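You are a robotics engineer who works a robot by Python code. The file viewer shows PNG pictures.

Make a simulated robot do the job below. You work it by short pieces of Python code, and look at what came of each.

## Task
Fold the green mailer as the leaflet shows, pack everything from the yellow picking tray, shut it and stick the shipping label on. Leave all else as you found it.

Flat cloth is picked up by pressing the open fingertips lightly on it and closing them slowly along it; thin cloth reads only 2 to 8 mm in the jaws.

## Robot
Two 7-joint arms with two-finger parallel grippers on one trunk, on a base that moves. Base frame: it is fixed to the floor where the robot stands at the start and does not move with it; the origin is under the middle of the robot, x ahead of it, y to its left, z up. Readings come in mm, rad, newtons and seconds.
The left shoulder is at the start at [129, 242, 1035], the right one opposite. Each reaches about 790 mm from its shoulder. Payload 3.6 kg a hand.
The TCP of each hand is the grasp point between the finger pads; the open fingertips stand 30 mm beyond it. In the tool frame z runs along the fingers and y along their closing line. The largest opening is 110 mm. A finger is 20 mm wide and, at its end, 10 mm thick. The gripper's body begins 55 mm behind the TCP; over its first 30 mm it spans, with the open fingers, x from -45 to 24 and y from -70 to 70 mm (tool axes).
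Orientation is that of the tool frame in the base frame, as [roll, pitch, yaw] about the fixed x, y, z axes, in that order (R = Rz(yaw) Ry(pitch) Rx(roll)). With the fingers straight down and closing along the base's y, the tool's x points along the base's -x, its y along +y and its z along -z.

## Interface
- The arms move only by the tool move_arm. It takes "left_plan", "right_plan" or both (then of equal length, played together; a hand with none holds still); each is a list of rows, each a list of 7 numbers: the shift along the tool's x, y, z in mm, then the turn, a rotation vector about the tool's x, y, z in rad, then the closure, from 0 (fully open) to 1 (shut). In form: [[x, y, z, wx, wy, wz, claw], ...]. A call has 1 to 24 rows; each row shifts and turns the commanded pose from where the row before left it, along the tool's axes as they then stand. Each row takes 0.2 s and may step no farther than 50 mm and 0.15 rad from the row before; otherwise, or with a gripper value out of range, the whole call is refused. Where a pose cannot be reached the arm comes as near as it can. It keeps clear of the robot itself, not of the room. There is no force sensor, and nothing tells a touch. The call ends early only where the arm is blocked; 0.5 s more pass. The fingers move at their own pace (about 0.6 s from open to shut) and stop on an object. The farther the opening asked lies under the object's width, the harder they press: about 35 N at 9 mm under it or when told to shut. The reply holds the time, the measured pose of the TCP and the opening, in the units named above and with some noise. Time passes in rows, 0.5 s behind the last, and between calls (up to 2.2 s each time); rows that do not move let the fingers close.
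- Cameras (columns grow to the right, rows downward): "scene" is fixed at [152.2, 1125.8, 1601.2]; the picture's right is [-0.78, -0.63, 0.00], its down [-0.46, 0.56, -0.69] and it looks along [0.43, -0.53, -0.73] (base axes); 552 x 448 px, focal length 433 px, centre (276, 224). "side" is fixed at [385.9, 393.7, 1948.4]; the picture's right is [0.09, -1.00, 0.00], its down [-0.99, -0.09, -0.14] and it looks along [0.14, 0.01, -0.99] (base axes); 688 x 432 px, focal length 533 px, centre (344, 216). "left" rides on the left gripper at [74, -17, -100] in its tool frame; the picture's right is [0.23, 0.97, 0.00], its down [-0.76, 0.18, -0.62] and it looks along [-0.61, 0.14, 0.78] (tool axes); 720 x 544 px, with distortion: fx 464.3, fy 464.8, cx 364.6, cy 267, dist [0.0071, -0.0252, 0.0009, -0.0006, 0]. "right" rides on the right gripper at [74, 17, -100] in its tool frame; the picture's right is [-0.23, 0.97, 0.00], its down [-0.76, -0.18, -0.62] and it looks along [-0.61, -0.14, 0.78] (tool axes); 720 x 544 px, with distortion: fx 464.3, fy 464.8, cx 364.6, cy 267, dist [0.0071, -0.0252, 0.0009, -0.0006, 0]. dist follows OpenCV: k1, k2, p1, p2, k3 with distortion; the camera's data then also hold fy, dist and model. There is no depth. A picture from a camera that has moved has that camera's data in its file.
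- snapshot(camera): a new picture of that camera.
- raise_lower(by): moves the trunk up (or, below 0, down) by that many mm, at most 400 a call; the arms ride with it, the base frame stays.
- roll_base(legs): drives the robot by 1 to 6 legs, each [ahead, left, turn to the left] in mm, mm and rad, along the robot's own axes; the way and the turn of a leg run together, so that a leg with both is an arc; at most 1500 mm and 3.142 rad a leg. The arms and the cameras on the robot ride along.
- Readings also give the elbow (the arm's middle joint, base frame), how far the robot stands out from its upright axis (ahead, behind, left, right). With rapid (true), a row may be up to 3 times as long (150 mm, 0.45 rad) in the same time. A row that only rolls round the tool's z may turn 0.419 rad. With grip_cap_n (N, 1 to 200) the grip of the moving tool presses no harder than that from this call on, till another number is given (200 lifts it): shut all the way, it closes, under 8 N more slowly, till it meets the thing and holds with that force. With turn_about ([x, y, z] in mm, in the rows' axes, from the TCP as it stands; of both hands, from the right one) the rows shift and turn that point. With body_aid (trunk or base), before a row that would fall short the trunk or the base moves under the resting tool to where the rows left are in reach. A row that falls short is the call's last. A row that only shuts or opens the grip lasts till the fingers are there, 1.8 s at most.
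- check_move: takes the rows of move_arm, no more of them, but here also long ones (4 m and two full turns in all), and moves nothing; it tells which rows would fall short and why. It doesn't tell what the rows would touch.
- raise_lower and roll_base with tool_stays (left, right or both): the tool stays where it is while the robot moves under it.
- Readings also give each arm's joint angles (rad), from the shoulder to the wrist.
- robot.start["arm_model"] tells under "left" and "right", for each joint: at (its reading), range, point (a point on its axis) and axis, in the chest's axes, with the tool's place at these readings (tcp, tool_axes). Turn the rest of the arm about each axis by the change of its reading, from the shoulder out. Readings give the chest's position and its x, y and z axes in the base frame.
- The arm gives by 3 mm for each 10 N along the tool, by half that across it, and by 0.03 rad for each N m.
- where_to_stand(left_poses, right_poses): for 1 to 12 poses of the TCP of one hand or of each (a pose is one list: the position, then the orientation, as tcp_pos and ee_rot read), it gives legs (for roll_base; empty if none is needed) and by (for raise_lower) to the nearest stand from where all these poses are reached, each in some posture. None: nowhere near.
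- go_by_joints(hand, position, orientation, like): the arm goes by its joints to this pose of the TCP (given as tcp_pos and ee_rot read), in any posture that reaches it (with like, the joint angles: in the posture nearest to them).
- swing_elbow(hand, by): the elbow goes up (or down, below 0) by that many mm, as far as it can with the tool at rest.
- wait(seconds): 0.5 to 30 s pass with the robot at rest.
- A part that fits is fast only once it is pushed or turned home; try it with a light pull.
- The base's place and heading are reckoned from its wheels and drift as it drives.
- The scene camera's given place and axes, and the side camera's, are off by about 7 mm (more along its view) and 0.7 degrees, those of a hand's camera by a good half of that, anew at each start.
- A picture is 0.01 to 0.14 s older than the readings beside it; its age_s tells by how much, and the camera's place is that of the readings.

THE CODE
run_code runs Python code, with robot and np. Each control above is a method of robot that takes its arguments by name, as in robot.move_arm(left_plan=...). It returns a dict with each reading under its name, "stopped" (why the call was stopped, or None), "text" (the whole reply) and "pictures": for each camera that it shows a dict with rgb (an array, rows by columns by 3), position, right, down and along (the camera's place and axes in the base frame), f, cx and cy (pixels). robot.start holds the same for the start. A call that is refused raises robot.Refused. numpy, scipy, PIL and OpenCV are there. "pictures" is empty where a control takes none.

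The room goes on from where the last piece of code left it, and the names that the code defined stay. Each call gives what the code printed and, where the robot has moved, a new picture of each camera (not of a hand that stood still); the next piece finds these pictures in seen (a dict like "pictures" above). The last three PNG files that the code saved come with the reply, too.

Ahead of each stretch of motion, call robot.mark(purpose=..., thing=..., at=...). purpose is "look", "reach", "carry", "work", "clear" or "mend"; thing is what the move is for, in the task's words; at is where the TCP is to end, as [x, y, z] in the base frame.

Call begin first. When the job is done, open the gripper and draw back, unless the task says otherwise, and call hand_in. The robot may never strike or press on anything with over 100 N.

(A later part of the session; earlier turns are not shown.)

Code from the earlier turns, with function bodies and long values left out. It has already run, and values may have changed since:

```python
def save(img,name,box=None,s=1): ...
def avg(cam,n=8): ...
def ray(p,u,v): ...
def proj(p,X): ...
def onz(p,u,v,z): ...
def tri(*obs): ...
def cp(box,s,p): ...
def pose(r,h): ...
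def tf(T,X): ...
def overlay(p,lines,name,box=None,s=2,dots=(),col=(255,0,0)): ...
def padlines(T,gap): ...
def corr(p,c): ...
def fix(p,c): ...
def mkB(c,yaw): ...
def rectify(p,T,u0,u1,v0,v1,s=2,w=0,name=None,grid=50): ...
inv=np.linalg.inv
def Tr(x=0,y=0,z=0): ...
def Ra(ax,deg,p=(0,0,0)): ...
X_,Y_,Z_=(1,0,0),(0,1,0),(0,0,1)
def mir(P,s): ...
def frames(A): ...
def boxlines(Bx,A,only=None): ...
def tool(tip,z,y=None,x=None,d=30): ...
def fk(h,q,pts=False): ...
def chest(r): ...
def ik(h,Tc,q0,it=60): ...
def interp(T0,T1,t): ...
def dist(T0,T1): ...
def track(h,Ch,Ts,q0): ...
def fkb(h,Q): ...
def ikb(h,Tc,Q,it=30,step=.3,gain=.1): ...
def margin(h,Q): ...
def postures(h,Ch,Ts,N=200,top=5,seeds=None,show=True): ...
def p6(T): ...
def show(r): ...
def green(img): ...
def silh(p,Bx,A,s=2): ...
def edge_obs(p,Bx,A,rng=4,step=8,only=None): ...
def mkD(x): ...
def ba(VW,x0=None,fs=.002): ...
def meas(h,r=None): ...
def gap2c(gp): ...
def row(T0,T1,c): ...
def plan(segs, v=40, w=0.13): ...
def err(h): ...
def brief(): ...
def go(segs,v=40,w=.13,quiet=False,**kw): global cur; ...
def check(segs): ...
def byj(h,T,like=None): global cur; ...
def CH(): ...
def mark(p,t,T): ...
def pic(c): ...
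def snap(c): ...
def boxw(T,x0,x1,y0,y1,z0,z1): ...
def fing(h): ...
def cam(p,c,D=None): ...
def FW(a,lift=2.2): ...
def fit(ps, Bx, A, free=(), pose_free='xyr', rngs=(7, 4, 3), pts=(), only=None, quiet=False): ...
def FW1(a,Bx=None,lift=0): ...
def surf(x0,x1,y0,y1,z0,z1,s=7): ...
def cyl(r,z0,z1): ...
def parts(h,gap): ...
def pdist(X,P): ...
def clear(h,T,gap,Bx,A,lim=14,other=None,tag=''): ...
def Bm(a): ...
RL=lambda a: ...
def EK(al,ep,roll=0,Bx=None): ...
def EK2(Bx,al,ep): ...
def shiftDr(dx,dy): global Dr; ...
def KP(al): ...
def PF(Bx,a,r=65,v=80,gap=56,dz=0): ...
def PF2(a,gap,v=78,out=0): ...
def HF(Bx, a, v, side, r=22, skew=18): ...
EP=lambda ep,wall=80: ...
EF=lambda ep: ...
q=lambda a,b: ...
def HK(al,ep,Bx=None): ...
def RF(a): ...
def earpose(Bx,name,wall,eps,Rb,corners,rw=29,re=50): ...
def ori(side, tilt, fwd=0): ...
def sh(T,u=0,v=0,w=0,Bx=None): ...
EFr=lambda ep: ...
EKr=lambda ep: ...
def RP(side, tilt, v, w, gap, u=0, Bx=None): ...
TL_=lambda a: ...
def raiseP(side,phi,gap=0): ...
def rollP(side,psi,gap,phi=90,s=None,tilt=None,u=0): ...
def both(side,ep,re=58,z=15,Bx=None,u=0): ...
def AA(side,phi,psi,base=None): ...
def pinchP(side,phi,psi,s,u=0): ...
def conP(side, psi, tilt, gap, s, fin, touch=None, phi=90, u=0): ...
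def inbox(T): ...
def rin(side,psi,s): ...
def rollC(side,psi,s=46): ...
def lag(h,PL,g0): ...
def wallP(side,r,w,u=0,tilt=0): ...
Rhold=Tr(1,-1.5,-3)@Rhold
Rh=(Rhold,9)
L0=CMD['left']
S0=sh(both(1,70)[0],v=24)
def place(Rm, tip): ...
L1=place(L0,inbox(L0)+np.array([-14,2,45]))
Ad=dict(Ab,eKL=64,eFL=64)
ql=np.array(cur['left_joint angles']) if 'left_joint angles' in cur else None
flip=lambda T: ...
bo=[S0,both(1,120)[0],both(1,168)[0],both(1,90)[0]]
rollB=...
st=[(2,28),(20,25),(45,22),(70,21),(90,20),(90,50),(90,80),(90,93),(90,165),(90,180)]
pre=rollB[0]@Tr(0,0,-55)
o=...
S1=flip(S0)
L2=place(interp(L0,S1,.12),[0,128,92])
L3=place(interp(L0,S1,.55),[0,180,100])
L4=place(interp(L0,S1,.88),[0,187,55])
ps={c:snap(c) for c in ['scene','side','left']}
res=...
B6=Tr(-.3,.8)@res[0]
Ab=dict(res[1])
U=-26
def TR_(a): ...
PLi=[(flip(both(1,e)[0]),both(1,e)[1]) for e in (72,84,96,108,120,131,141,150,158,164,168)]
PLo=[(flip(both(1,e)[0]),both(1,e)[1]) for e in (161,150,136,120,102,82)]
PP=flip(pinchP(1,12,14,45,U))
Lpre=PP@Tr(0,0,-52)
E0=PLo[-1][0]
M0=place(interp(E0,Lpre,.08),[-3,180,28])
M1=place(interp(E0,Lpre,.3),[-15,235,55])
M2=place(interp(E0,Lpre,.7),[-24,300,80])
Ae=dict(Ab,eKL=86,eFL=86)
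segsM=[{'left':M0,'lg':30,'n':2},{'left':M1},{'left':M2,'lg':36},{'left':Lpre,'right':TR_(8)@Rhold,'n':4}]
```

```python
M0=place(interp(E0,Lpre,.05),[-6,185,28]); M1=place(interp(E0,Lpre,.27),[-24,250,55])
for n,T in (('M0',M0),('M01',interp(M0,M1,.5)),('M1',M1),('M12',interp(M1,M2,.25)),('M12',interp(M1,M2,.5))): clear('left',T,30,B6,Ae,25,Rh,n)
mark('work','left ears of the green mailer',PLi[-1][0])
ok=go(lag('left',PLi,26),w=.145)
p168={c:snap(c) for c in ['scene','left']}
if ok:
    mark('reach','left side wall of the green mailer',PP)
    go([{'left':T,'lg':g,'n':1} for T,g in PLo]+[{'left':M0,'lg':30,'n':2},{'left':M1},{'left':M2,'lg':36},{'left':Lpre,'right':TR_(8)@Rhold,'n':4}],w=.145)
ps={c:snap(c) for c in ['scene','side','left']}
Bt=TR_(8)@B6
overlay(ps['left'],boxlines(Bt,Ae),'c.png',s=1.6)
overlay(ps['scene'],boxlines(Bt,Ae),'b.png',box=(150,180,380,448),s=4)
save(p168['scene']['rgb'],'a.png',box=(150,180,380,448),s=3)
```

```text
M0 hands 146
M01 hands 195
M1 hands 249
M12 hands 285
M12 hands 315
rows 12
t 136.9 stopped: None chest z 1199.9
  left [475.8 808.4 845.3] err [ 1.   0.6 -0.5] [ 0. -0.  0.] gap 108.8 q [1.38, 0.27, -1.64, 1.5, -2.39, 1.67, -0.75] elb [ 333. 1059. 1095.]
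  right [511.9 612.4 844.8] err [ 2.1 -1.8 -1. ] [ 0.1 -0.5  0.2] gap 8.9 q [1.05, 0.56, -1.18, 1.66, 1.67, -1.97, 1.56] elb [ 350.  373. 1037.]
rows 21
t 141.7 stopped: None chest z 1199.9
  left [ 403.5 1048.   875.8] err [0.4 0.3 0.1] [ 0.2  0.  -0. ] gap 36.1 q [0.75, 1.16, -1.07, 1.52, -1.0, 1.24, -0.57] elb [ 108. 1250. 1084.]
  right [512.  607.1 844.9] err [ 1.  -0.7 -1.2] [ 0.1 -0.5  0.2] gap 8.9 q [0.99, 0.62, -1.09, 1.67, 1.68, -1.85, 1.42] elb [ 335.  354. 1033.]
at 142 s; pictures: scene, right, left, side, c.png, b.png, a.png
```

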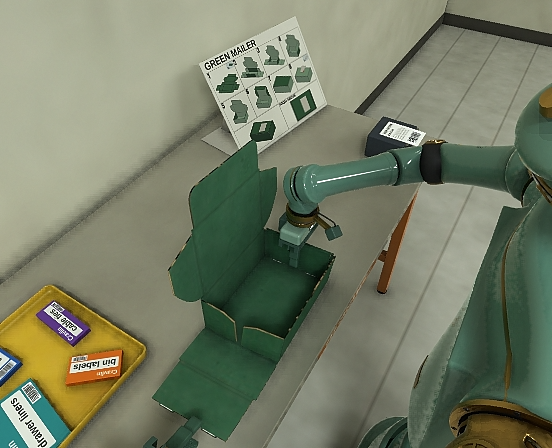

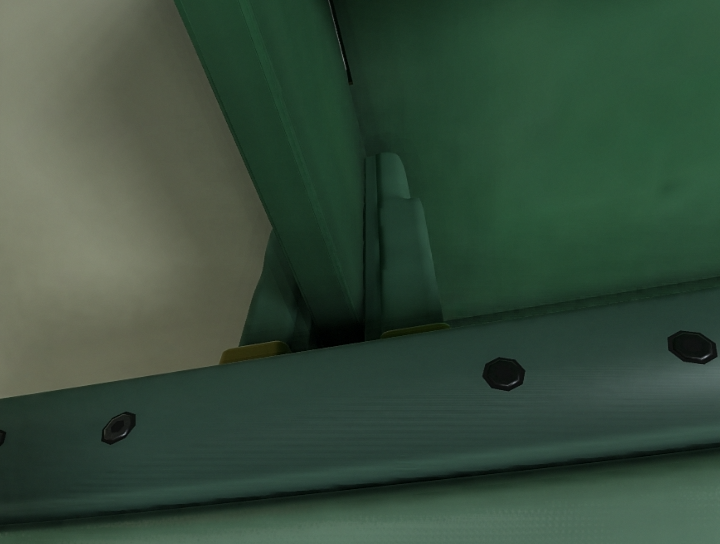

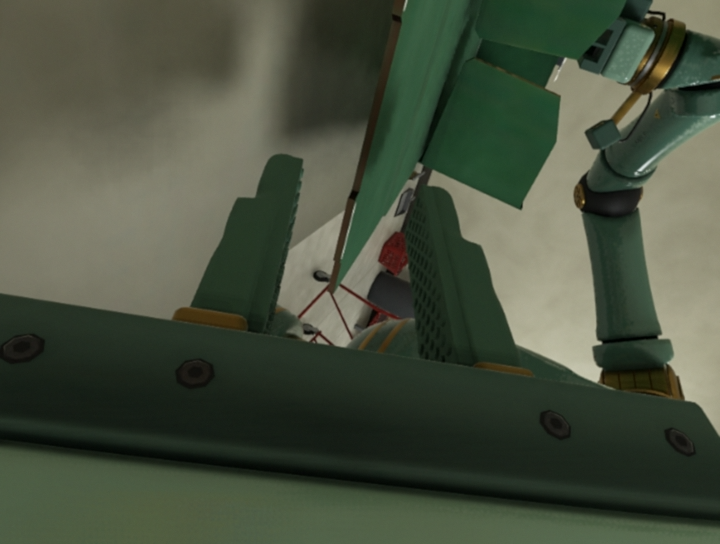

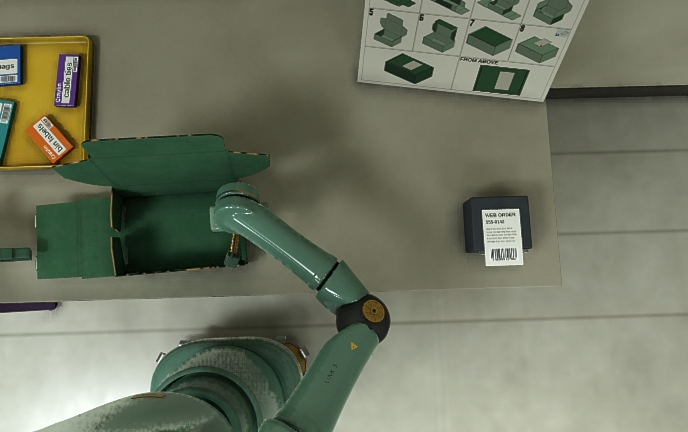

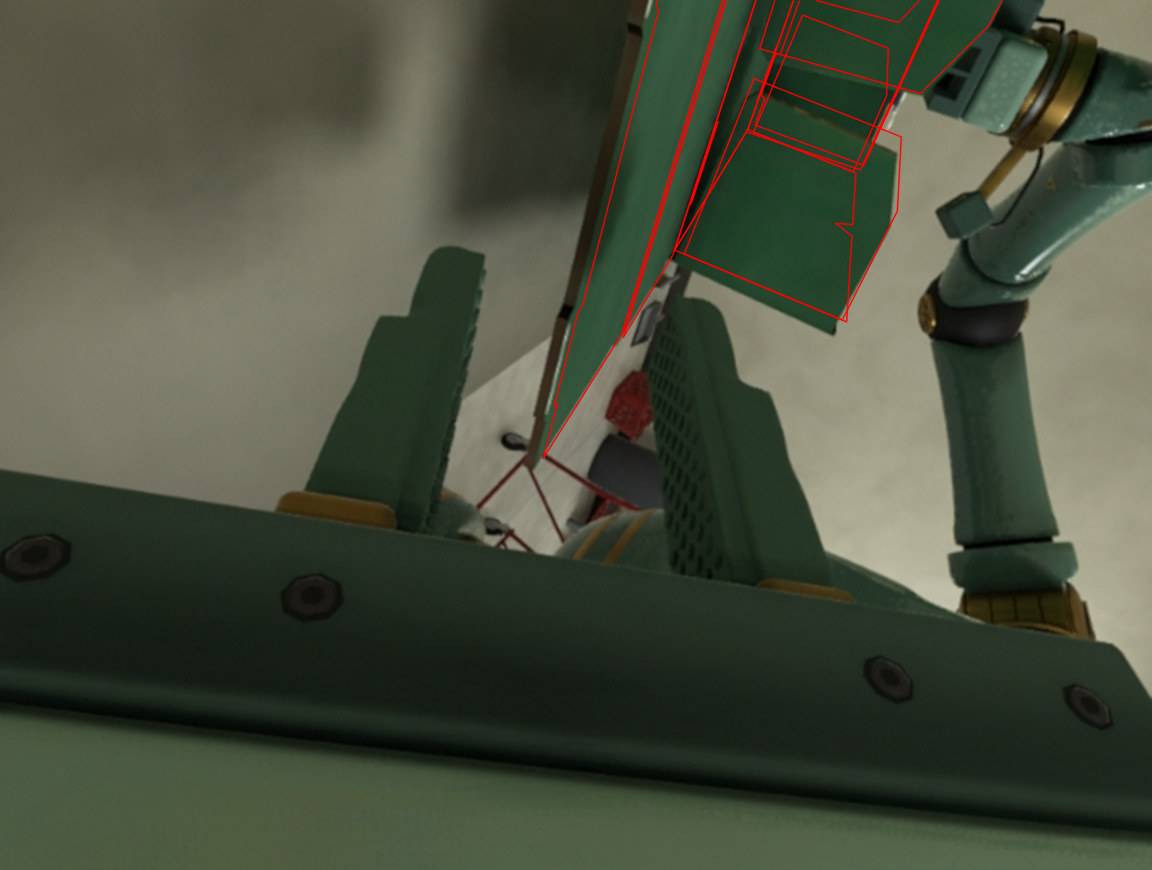

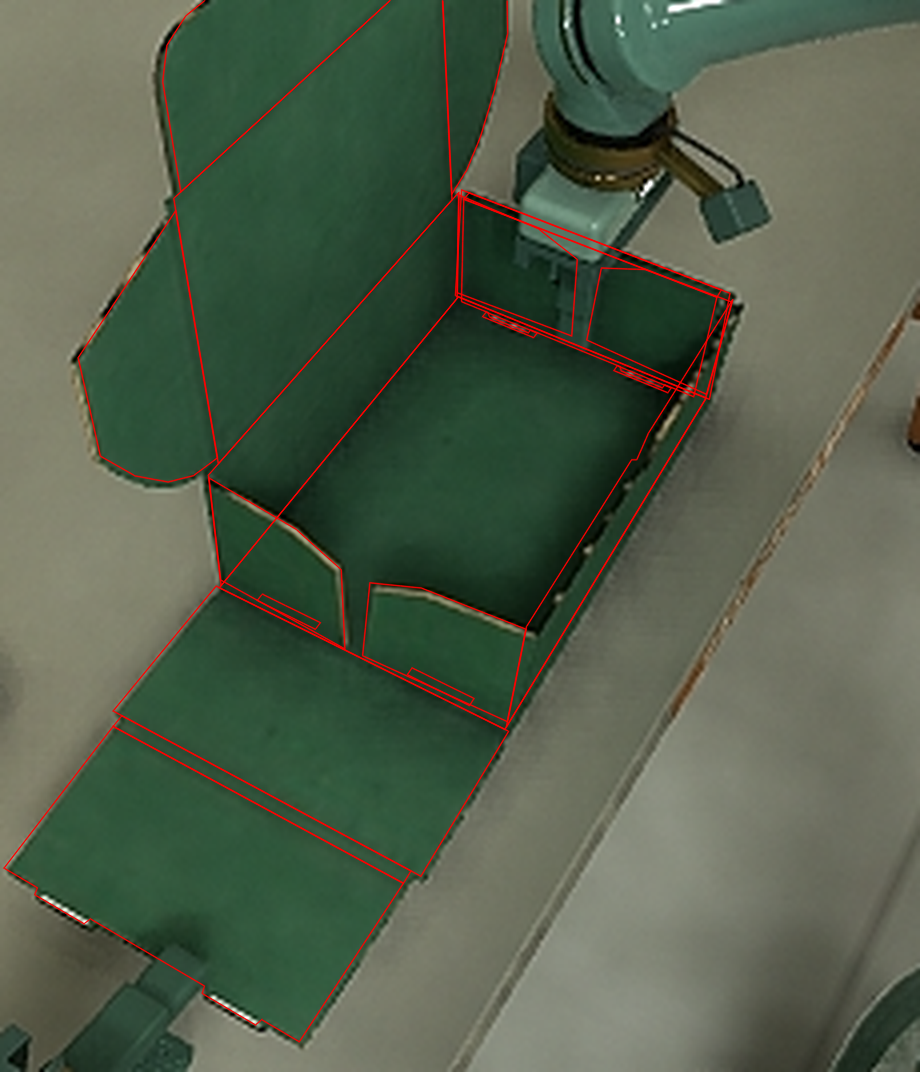

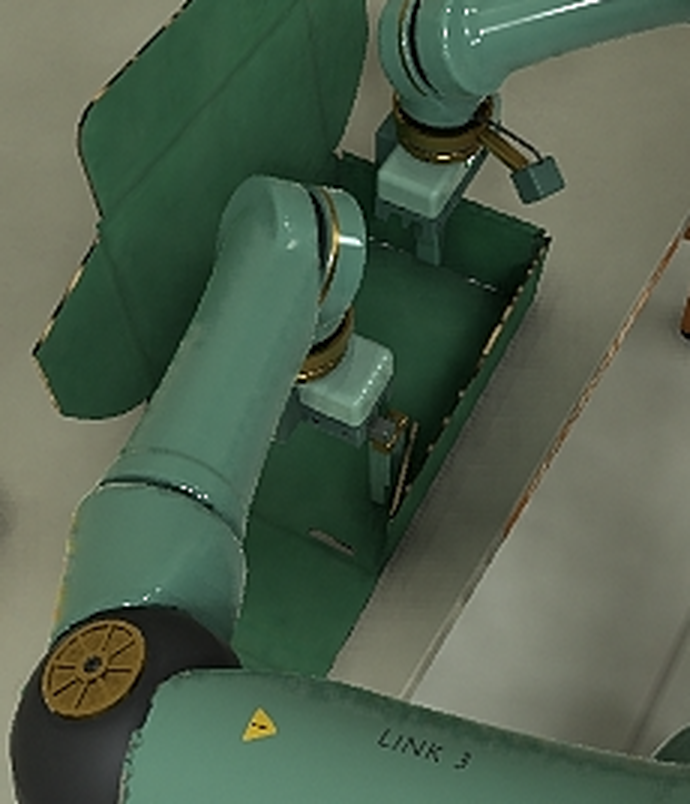

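```python
pL=lambda ph,psi: flip(pinchP(1,ph,psi,45,U))
mark('reach','left side wall of the green mailer',PP)
ok=go([{'left':PP,'right':TR_(6.3)@Rhold,'n':3},{'right':TR_(2.5)@Rhold,'lg':24,'n':1},{'right':Rhold,'lg':12,'n':1},{'lg':0,'n':1}])
mark('work','left side wall of the green mailer',pL(89,14))
if ok: go([{'left':pL(ph,14),'n':1} for ph in (17,24,32,40,48,56,64)],w=.145)
ps={c:snap(c) for c in ['scene','side','left']}
A1=AA(1,64,14,Ae)
overlay(ps['left'],boxlines(B6,A1),'c.png',s=1.6)
overlay(ps['scene'],boxlines(B6,A1),'b.png',box=(150,180,380,448),s=4)
```

```text
rows 6
t 143.6 stopped: None chest z 1199.9
  left [ 412.1 1001.7  853.2] err [ 0.3 -0.   0.3] [ 0.  -0.1 -0. ] gap 2.0 q [0.74, 1.06, -1.09, 1.55, -1.03, 1.11, -0.48] elb [ 126. 1236. 1059.]
  right [510.3 615.5 845.2] err [ 0.5  1.3 -0.6] [ 0.2 -0.3 -0.2] gap 8.9 q [1.06, 0.56, -1.18, 1.66, 1.68, -1.97, 1.57] elb [ 351.  378. 1037.]
rows 7
t 145.5 stopped: None chest z 1199.9
  left [431.3 904.4 953.6] err [ 0.9  1.4 -0.9] [-0.1 -0.4 -0. ] gap 2.0 q [1.49, 0.77, -1.49, 1.99, -2.17, 1.63, 0.78] elb [ 261. 1193. 1147.]
  right [510.7 615.  845.3] err [ 0.9  0.8 -0.5] [ 0.  -0.3 -0.3] gap 8.9 q [1.06, 0.56, -1.19, 1.66, 1.68, -1.97, 1.58] elb [ 354.  373. 1037.]
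at 145 s; pictures: scene, right, left, side, c.png, b.png
```

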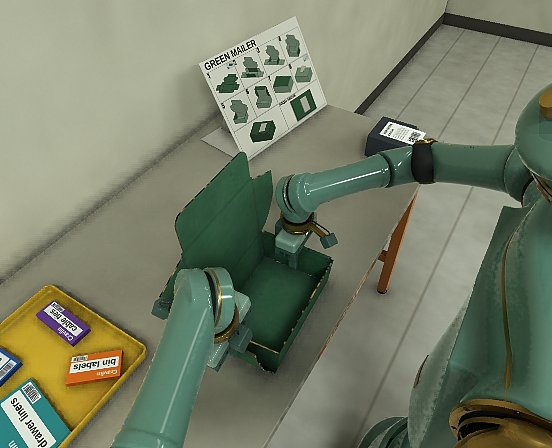

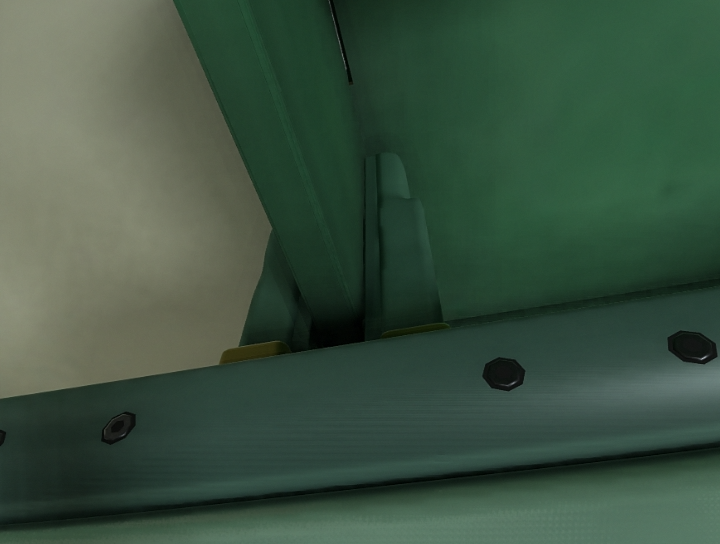

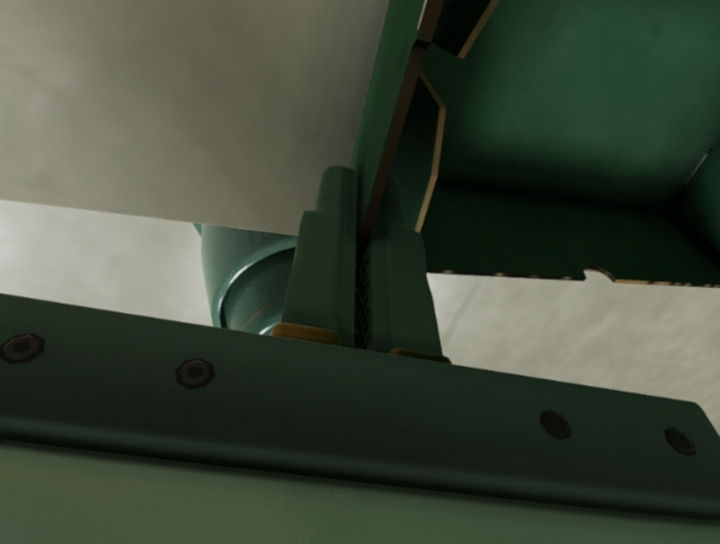

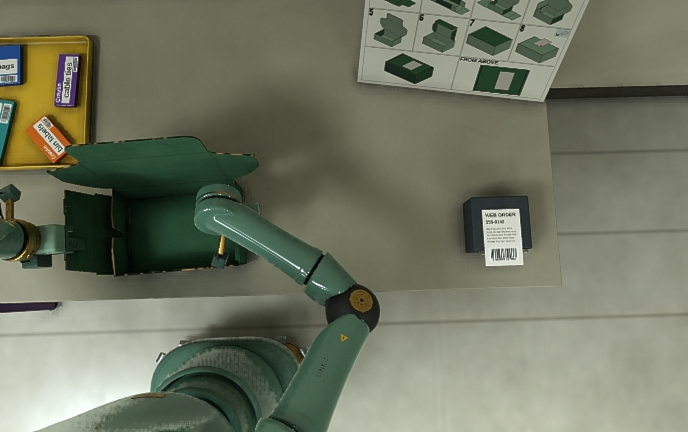

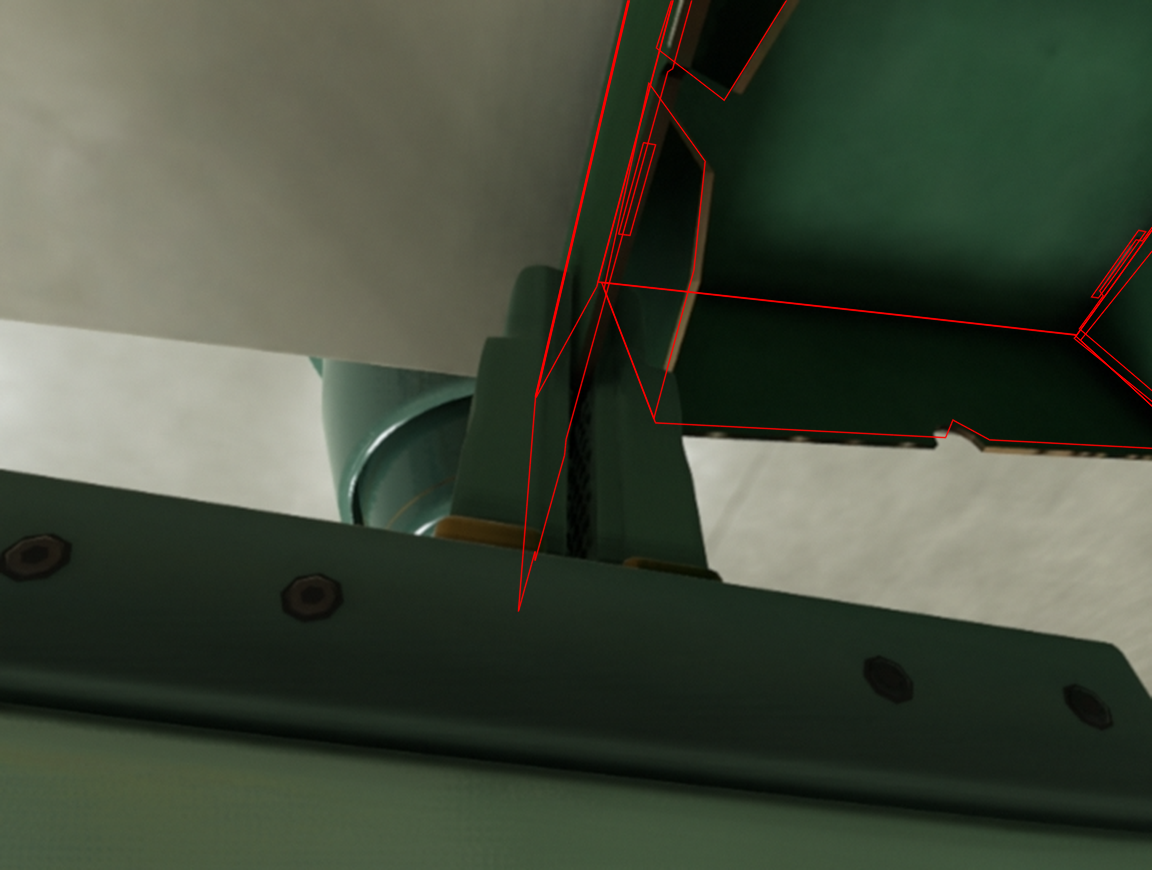

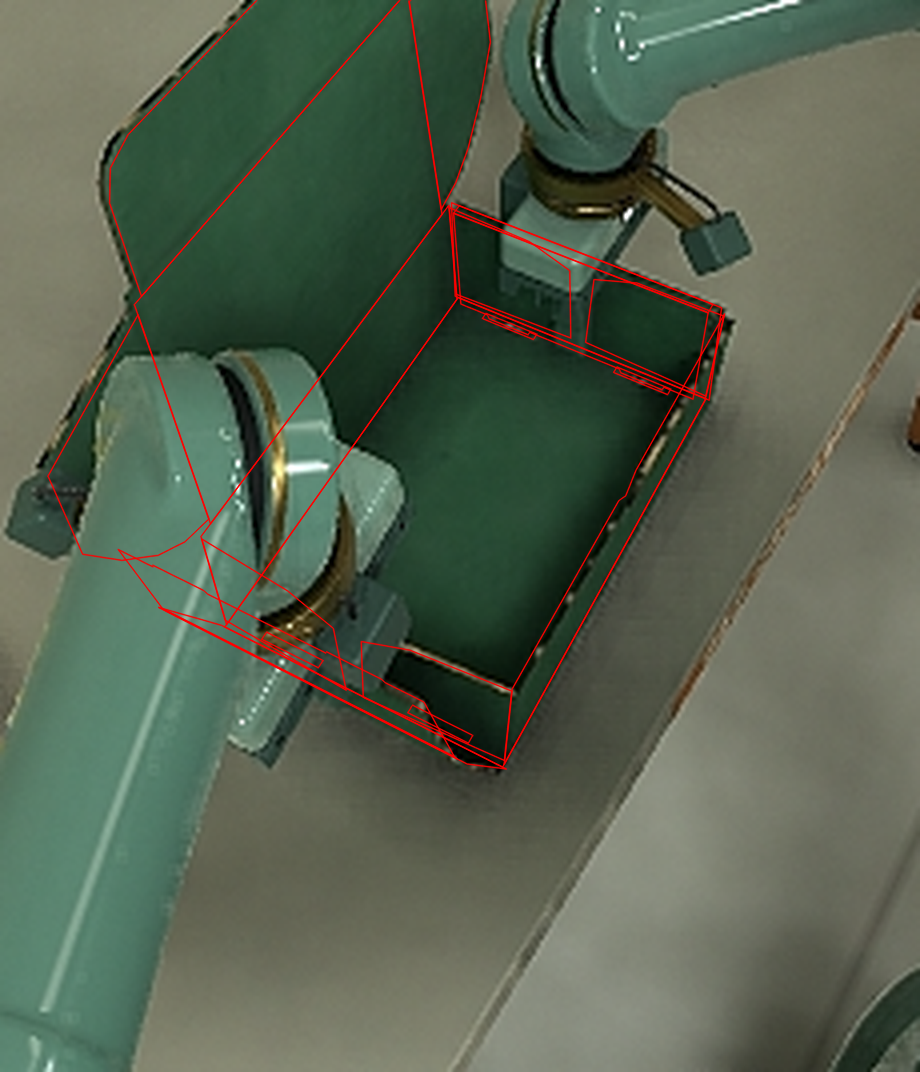

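```python
segs=[{'left':pL(ph,14),'n':1} for ph in (71,78,84,89)]
PA=[(20,-13,14,45),(28,-10,28,44),(37,-6,42,43),(46,-1,54,43),(55,4,54,43),(64,10,54,43),(73,15,54,43),(80,19,54,43)]
for psi,t,g,s in PA:
    T=flip(conP(1,psi,t,g,s,-1,u=U)); segs.append({'left':T,'lg':g,'n':1})
    clear('left',T,g,B6,AA(1,90,psi,Ae),14,Rh,'psi %d'%psi)
mark('work','left side wall of the green mailer',segs[-1]['left'])
go(segs,w=.145)
ps={c:snap(c) for c in ['scene','side','left']}
A1=AA(1,90,80,Ae)
overlay(ps['left'],boxlines(B6,A1),'c.png',s=1.6)
overlay(ps['scene'],boxlines(B6,A1),'b.png',box=(150,180,380,448),s=4)
```

```text
psi 20 f+/iL 8, f-/iL 1, hands 67
psi 28 f-/iL 1, hands 64
psi 37 f-/iL 1, hands 63
psi 46 f-/iL 1, hands 63
psi 55 f-/iL 1, hands 67
psi 64 f-/iL 1, hands 73
psi 73 f-/iL 1, hands 76
psi 80 f-/iL 1, hands 76
rows 12
t 148.2 stopped: None chest z 1199.9
  left [451.8 790.2 936.4] err [0.  0.9 1.2] [ 0.  -0.2  0.1] gap 53.7 q [1.38, 0.47, -1.43, 1.83, -2.26, 1.55, 0.93] elb [ 309. 1113. 1111.]
  right [510.3 615.  845. ] err [ 0.5  0.8 -0.8] [ 0.  -0.6 -0.3] gap 8.9 q [1.06, 0.56, -1.19, 1.66, 1.67, -1.97, 1.57] elb [ 356.  375. 1037.]
at 148 s; pictures: scene, left, side, c.png, b.png
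```

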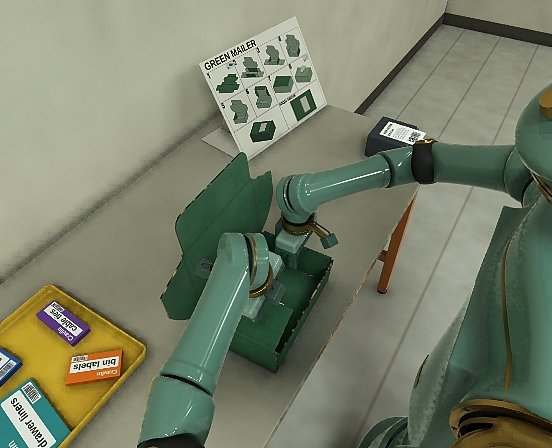

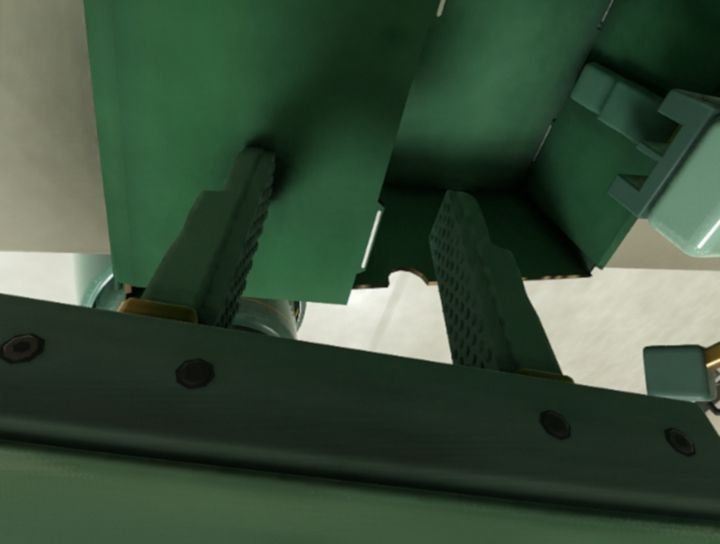

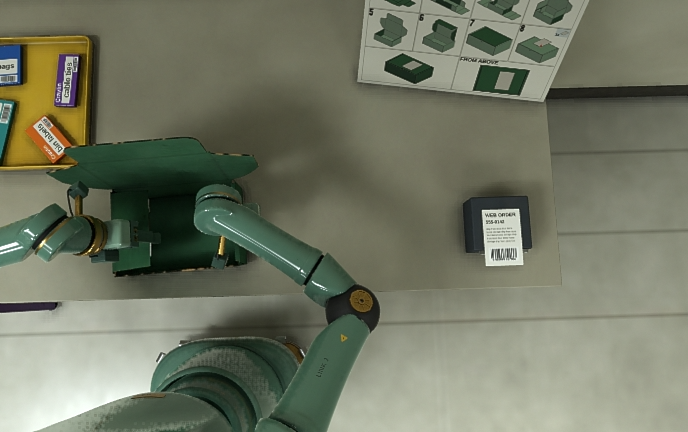

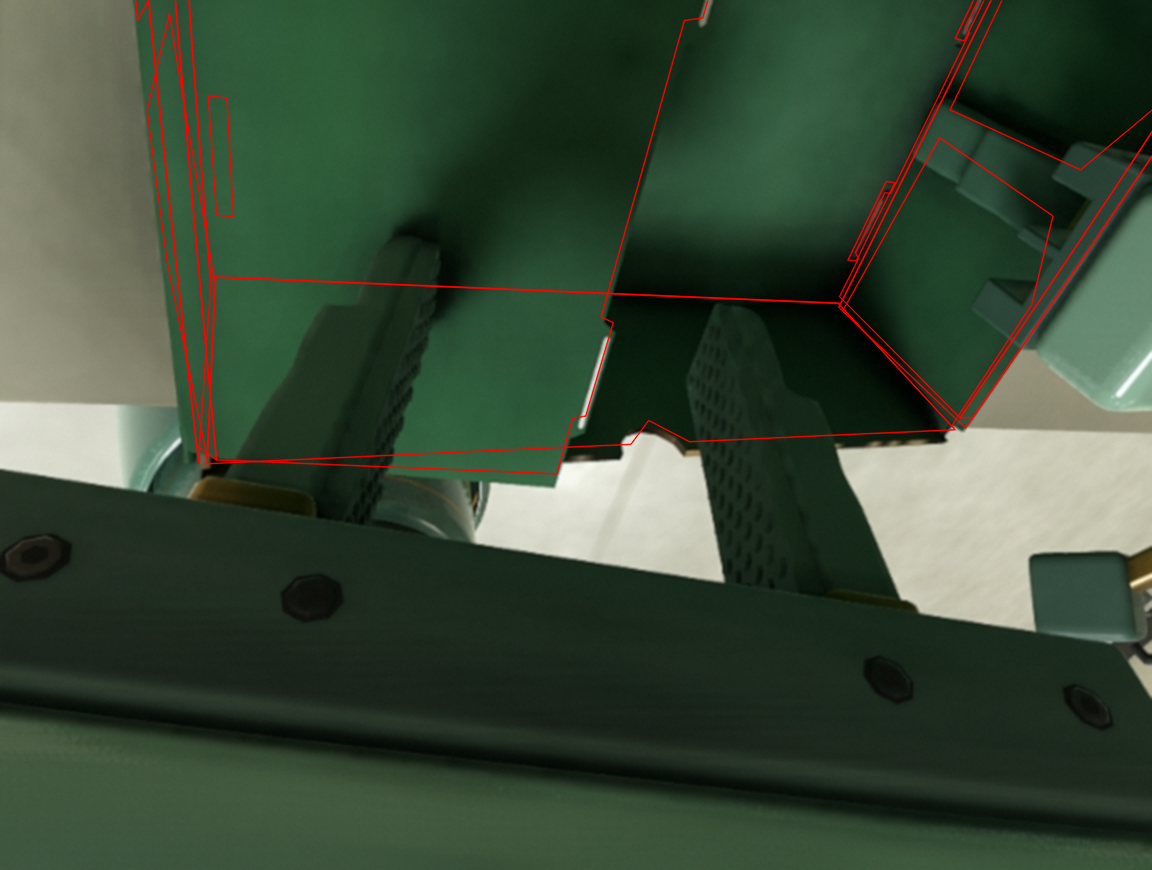

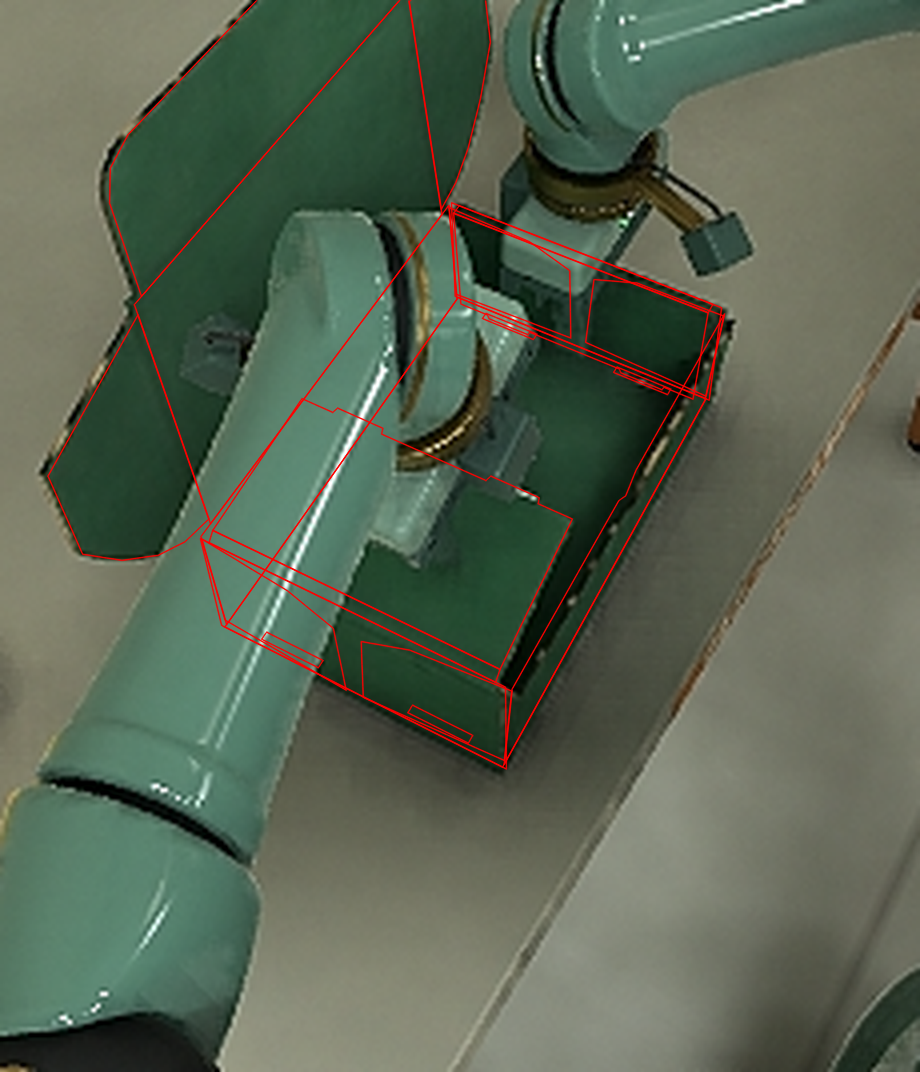

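```python
cL=lambda *a,**k: flip(conP(1,*a,u=U,**k))
def rollL(psi,s):
    ro=np.interp(psi,[96,104,114,170],[149,139,129,128]); g=float(ro-rin(1,psi,s)); return cL(psi,0,g,s,1),g
wL=lambda r,w: flip(wallP(1,r,w,U))
PL=[(cL(80,19,g,43,-1),g) for g in (36,19)]+[(cL(80,15,3,43,-1),3),(cL(80,8,3,43,-1,[1,-1]),3),(cL(80,1,3,46,1,[1,-1]),3)]
PL+=[(cL(psi,0,g,46,1),g) for psi,g in ((80,23),(81,43),(85,60))]+[rollL(*a) for a in ((93,46),(102,46),(111,47),(120,50),(130,54),(140,59),(149,64),(156,68))]
PL+=[(wL(r,w),g) for r,w,g in ((113.5,11,29),(117,8,22),(120,8,15),(122,8,9))]
for T,g in PL: print(inbox(T),round(g,1),end=' | ')
mark('work','left side wall of the green mailer',PL[-1][0])
go(lag('left',PL,54)+[{'lg':0,'n':1}],w=.145)
print(inbox(meas('left')))
ps={c:snap(c) for c in ['scene','side','left']}
save(np.clip(ps['left']['rgb']*2.2,0,255).astype(np.uint8),'c.png',s=1.6)
```

```text
[-26.   60.4 103.1] 36 | [-26.   68.4 100.3] 19 | [-26.   75.9  97.2] 3 | [-26.   75.8  96.8] 3 | [-26.   75.9  97.7] 3 | [-26.   85.9  97.8] 23 | [-26.   95.7  96.9] 43 | [-26.  103.4  93.2] 60 | [-26.  110.9  85.9] 76.2 | [-26.  107.3  78.3] 68.3 | [-26.  102.9  70.6] 58.2 | [-26.  101.4  61.9] 55.0 | [-26.  102.   51.6] 53.3 | [-26.  103.5  40.4] 50.1 | [-26.  105.7  30.1] 45.3 | [-26.  108.3  22.3] 40.0 | [-26.  113.5  11. ] 29 | [-26. 117.   8.] 22 | [-26. 120.   8.] 15 | [-26. 122.   8.] 9 | rows 22
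t 153.0 stopped: None chest z 1199.9
  left [441.2 849.7 842.8] err [0.6 1.  4. ] [ 0.  -0.2 -0.1] gap 8.7 q [1.39, 0.44, -1.69, 1.71, -2.39, 1.63, 0.89] elb [ 309. 1108. 1100.]
  right [511.1 612.5 844.4] err [ 1.3 -1.7 -1.4] [-0.2 -0.3  0.1] gap 8.9 q [1.06, 0.56, -1.19, 1.65, 1.68, -1.97, 1.57] elb [ 353.  373. 1036.]
[-25.1 122.9  12. ]
at 153 s; pictures: scene, left, side, c.png
```

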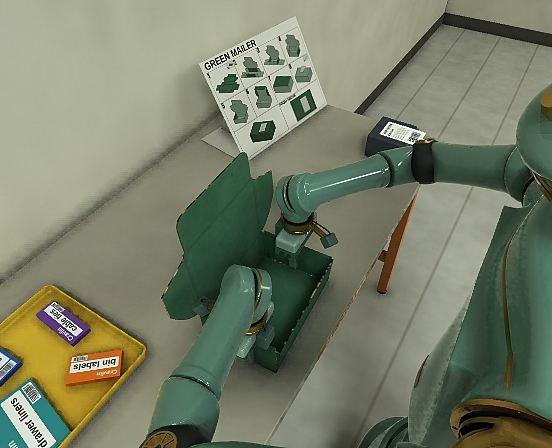

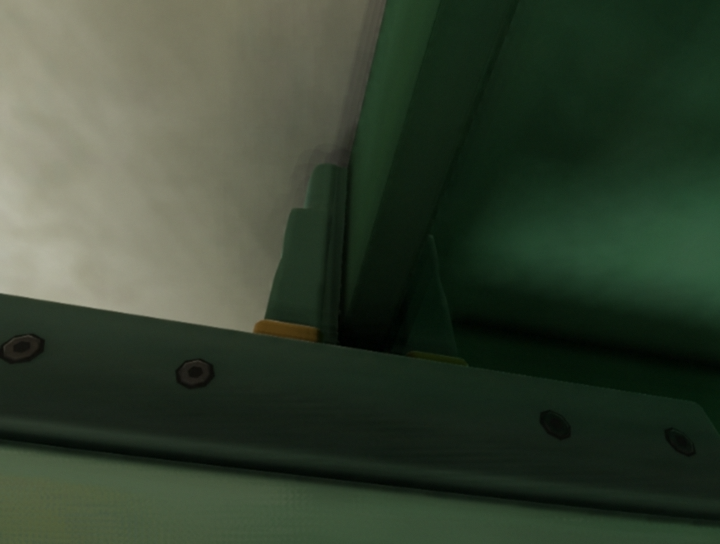

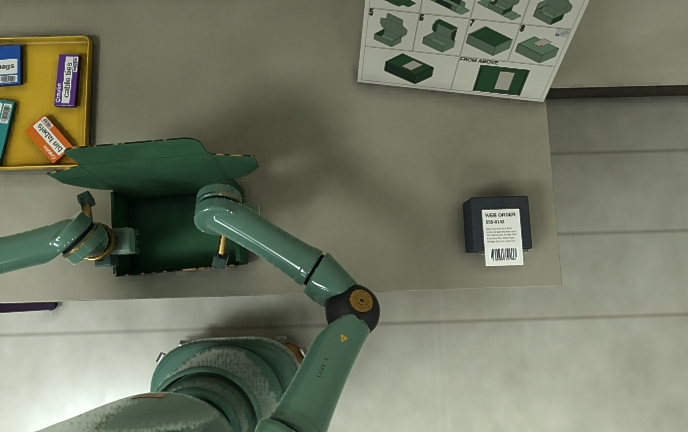

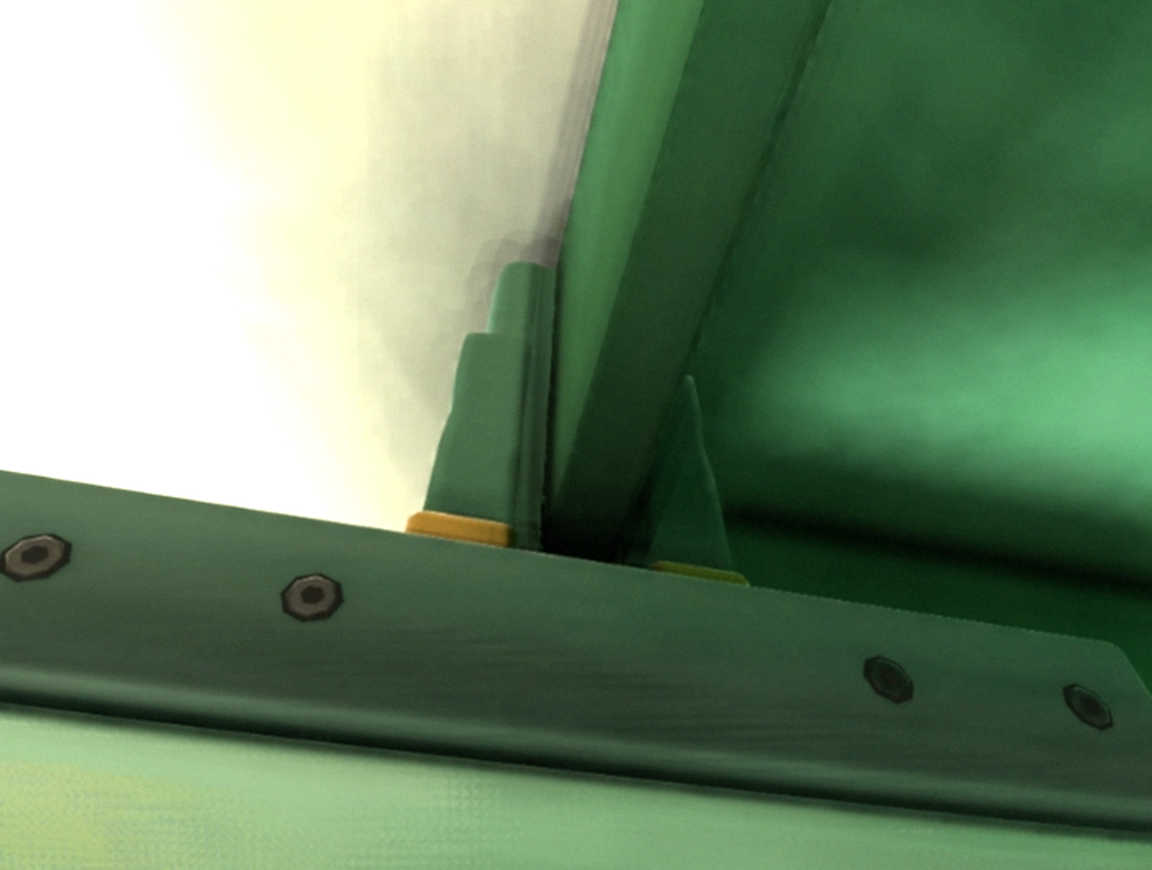

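```python
mark('work','left side wall of the green mailer',wL(131,78))
go([{'lg':20,'left':wL(122.7,10),'n':1},{'left':wL(122.7,88),'n':3},{'left':wL(130.5,91),'n':1},{'left':wL(131,77.5),'n':2}])
print(inbox(meas('left')))
ps={c:snap(c) for c in ['scene','side','left']}
save(np.clip(ps['left']['rgb']*2.2,0,255).astype(np.uint8),'c.png',s=1.6)
i4=np.mean([snap('side')['rgb'].astype(float) for _ in range(4)],0)
save(np.clip(i4*1.5,0,255).astype(np.uint8),'b.png',box=(60,150,280,300),s=6)
```

```text
rows 7
t 154.7 stopped: None chest z 1200.2
  left [440.7 857.  914.8] err [ 1.8 -0.5  6.5] [-0.2 -0.5 -0.1] gap 19.8 q [1.52, 0.5, -1.64, 1.83, -2.32, 1.75, 0.87] elb [ 310. 1124. 1142.]
  right [510.3 614.3 844.3] err [ 0.5  0.1 -1.5] [-0.  -0.1 -0.1] gap 8.9 q [1.06, 0.56, -1.19, 1.65, 1.68, -1.97, 1.57] elb [ 353.  373. 1036.]
[-24.1 130.   84. ]
at 155 s; pictures: scene, left, side, c.png, b.png
```

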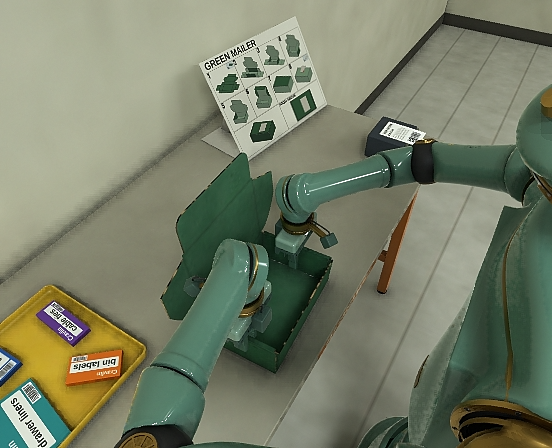

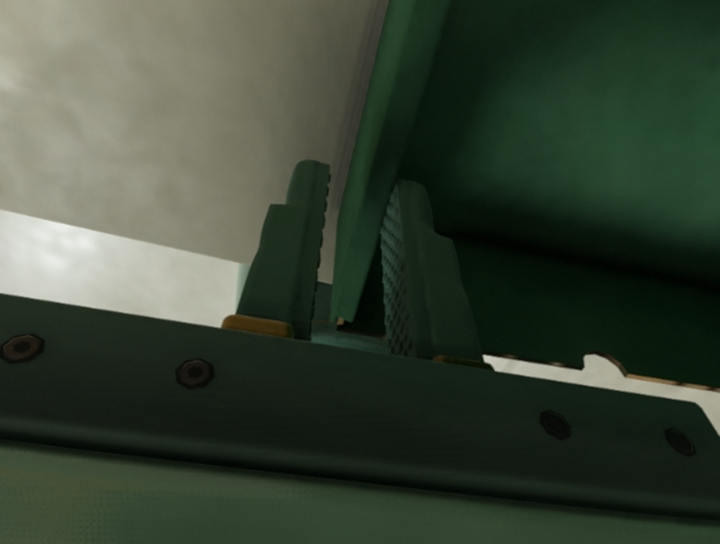

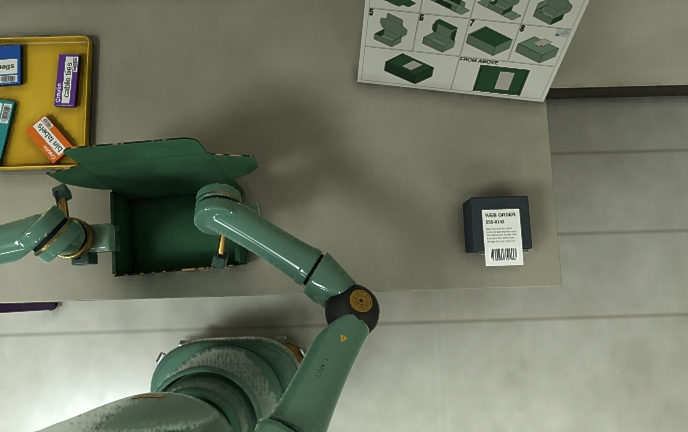

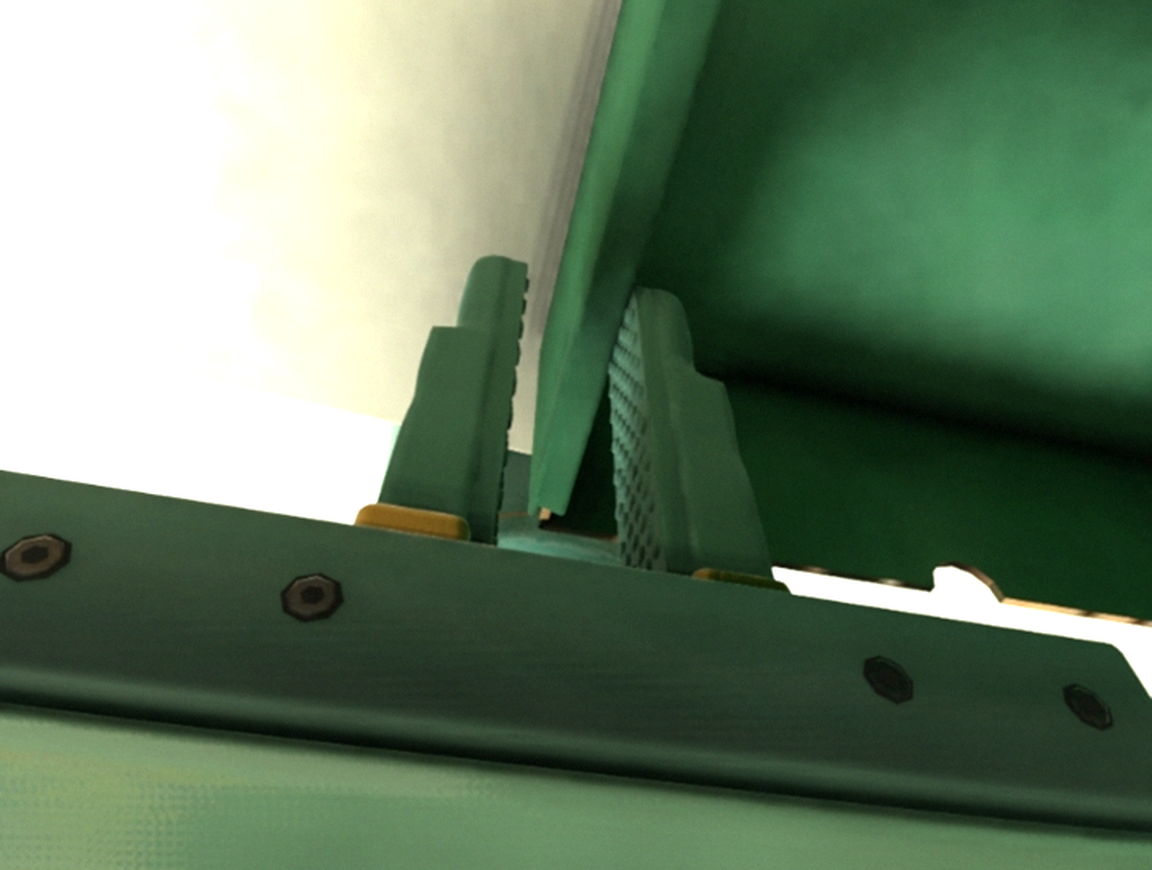

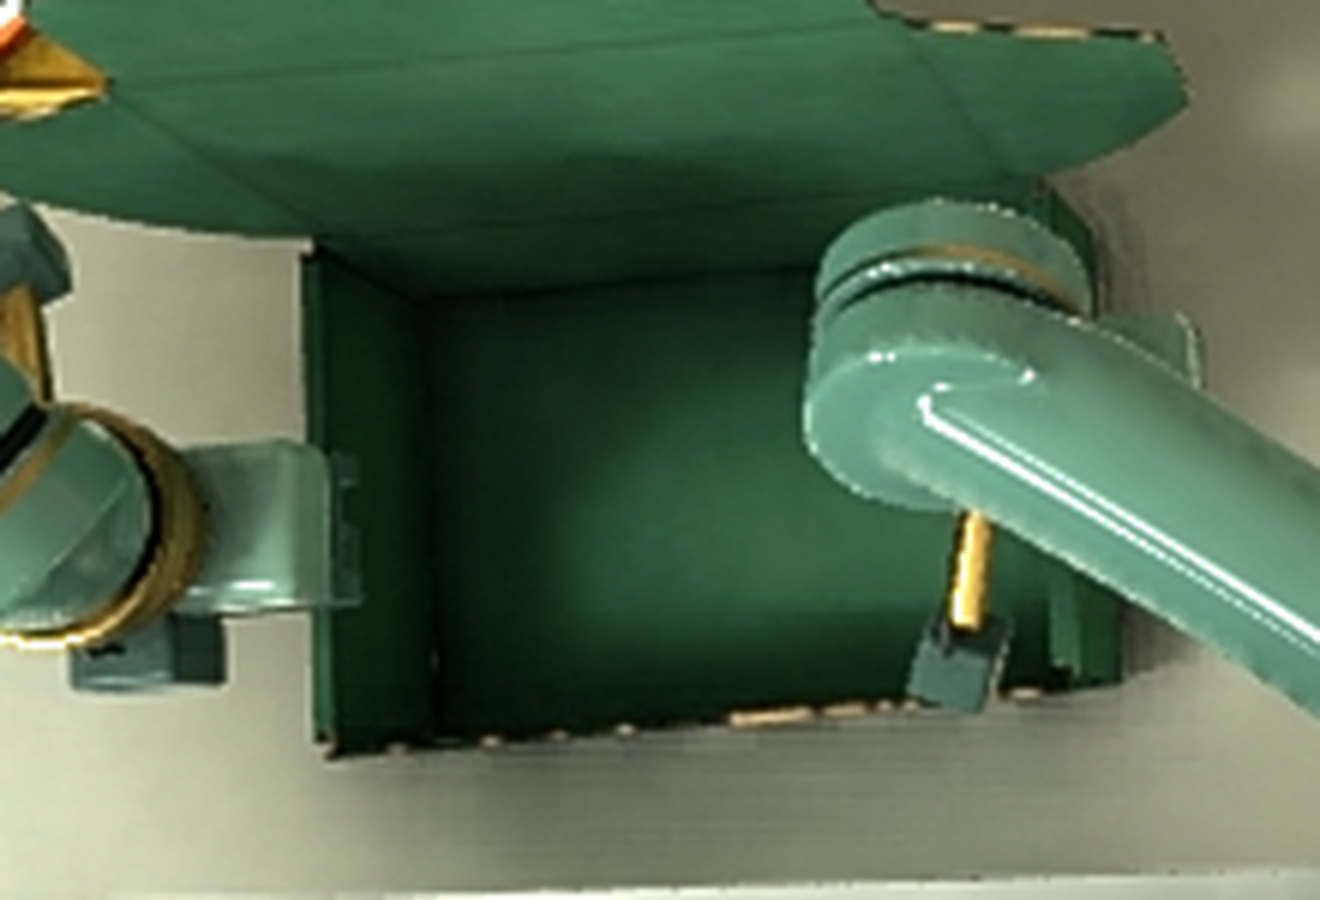

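```python
def avgp(c,n=6):
    L=[snap(c) for _ in range(n)]; p=dict(L[-1]); p['rgb']=np.clip(np.mean([x['rgb'].astype(float) for x in L],0),0,255).astype(np.uint8); return p
psc=avgp('scene'); psd=avgp('side')
save(psc['rgb'],'b.png',box=(0,270,170,448),s=6)
save(psd['rgb'],'a.png',box=(0,25,110,180),s=7)
```

```text
at 155 s; pictures: b.png, a.png
```

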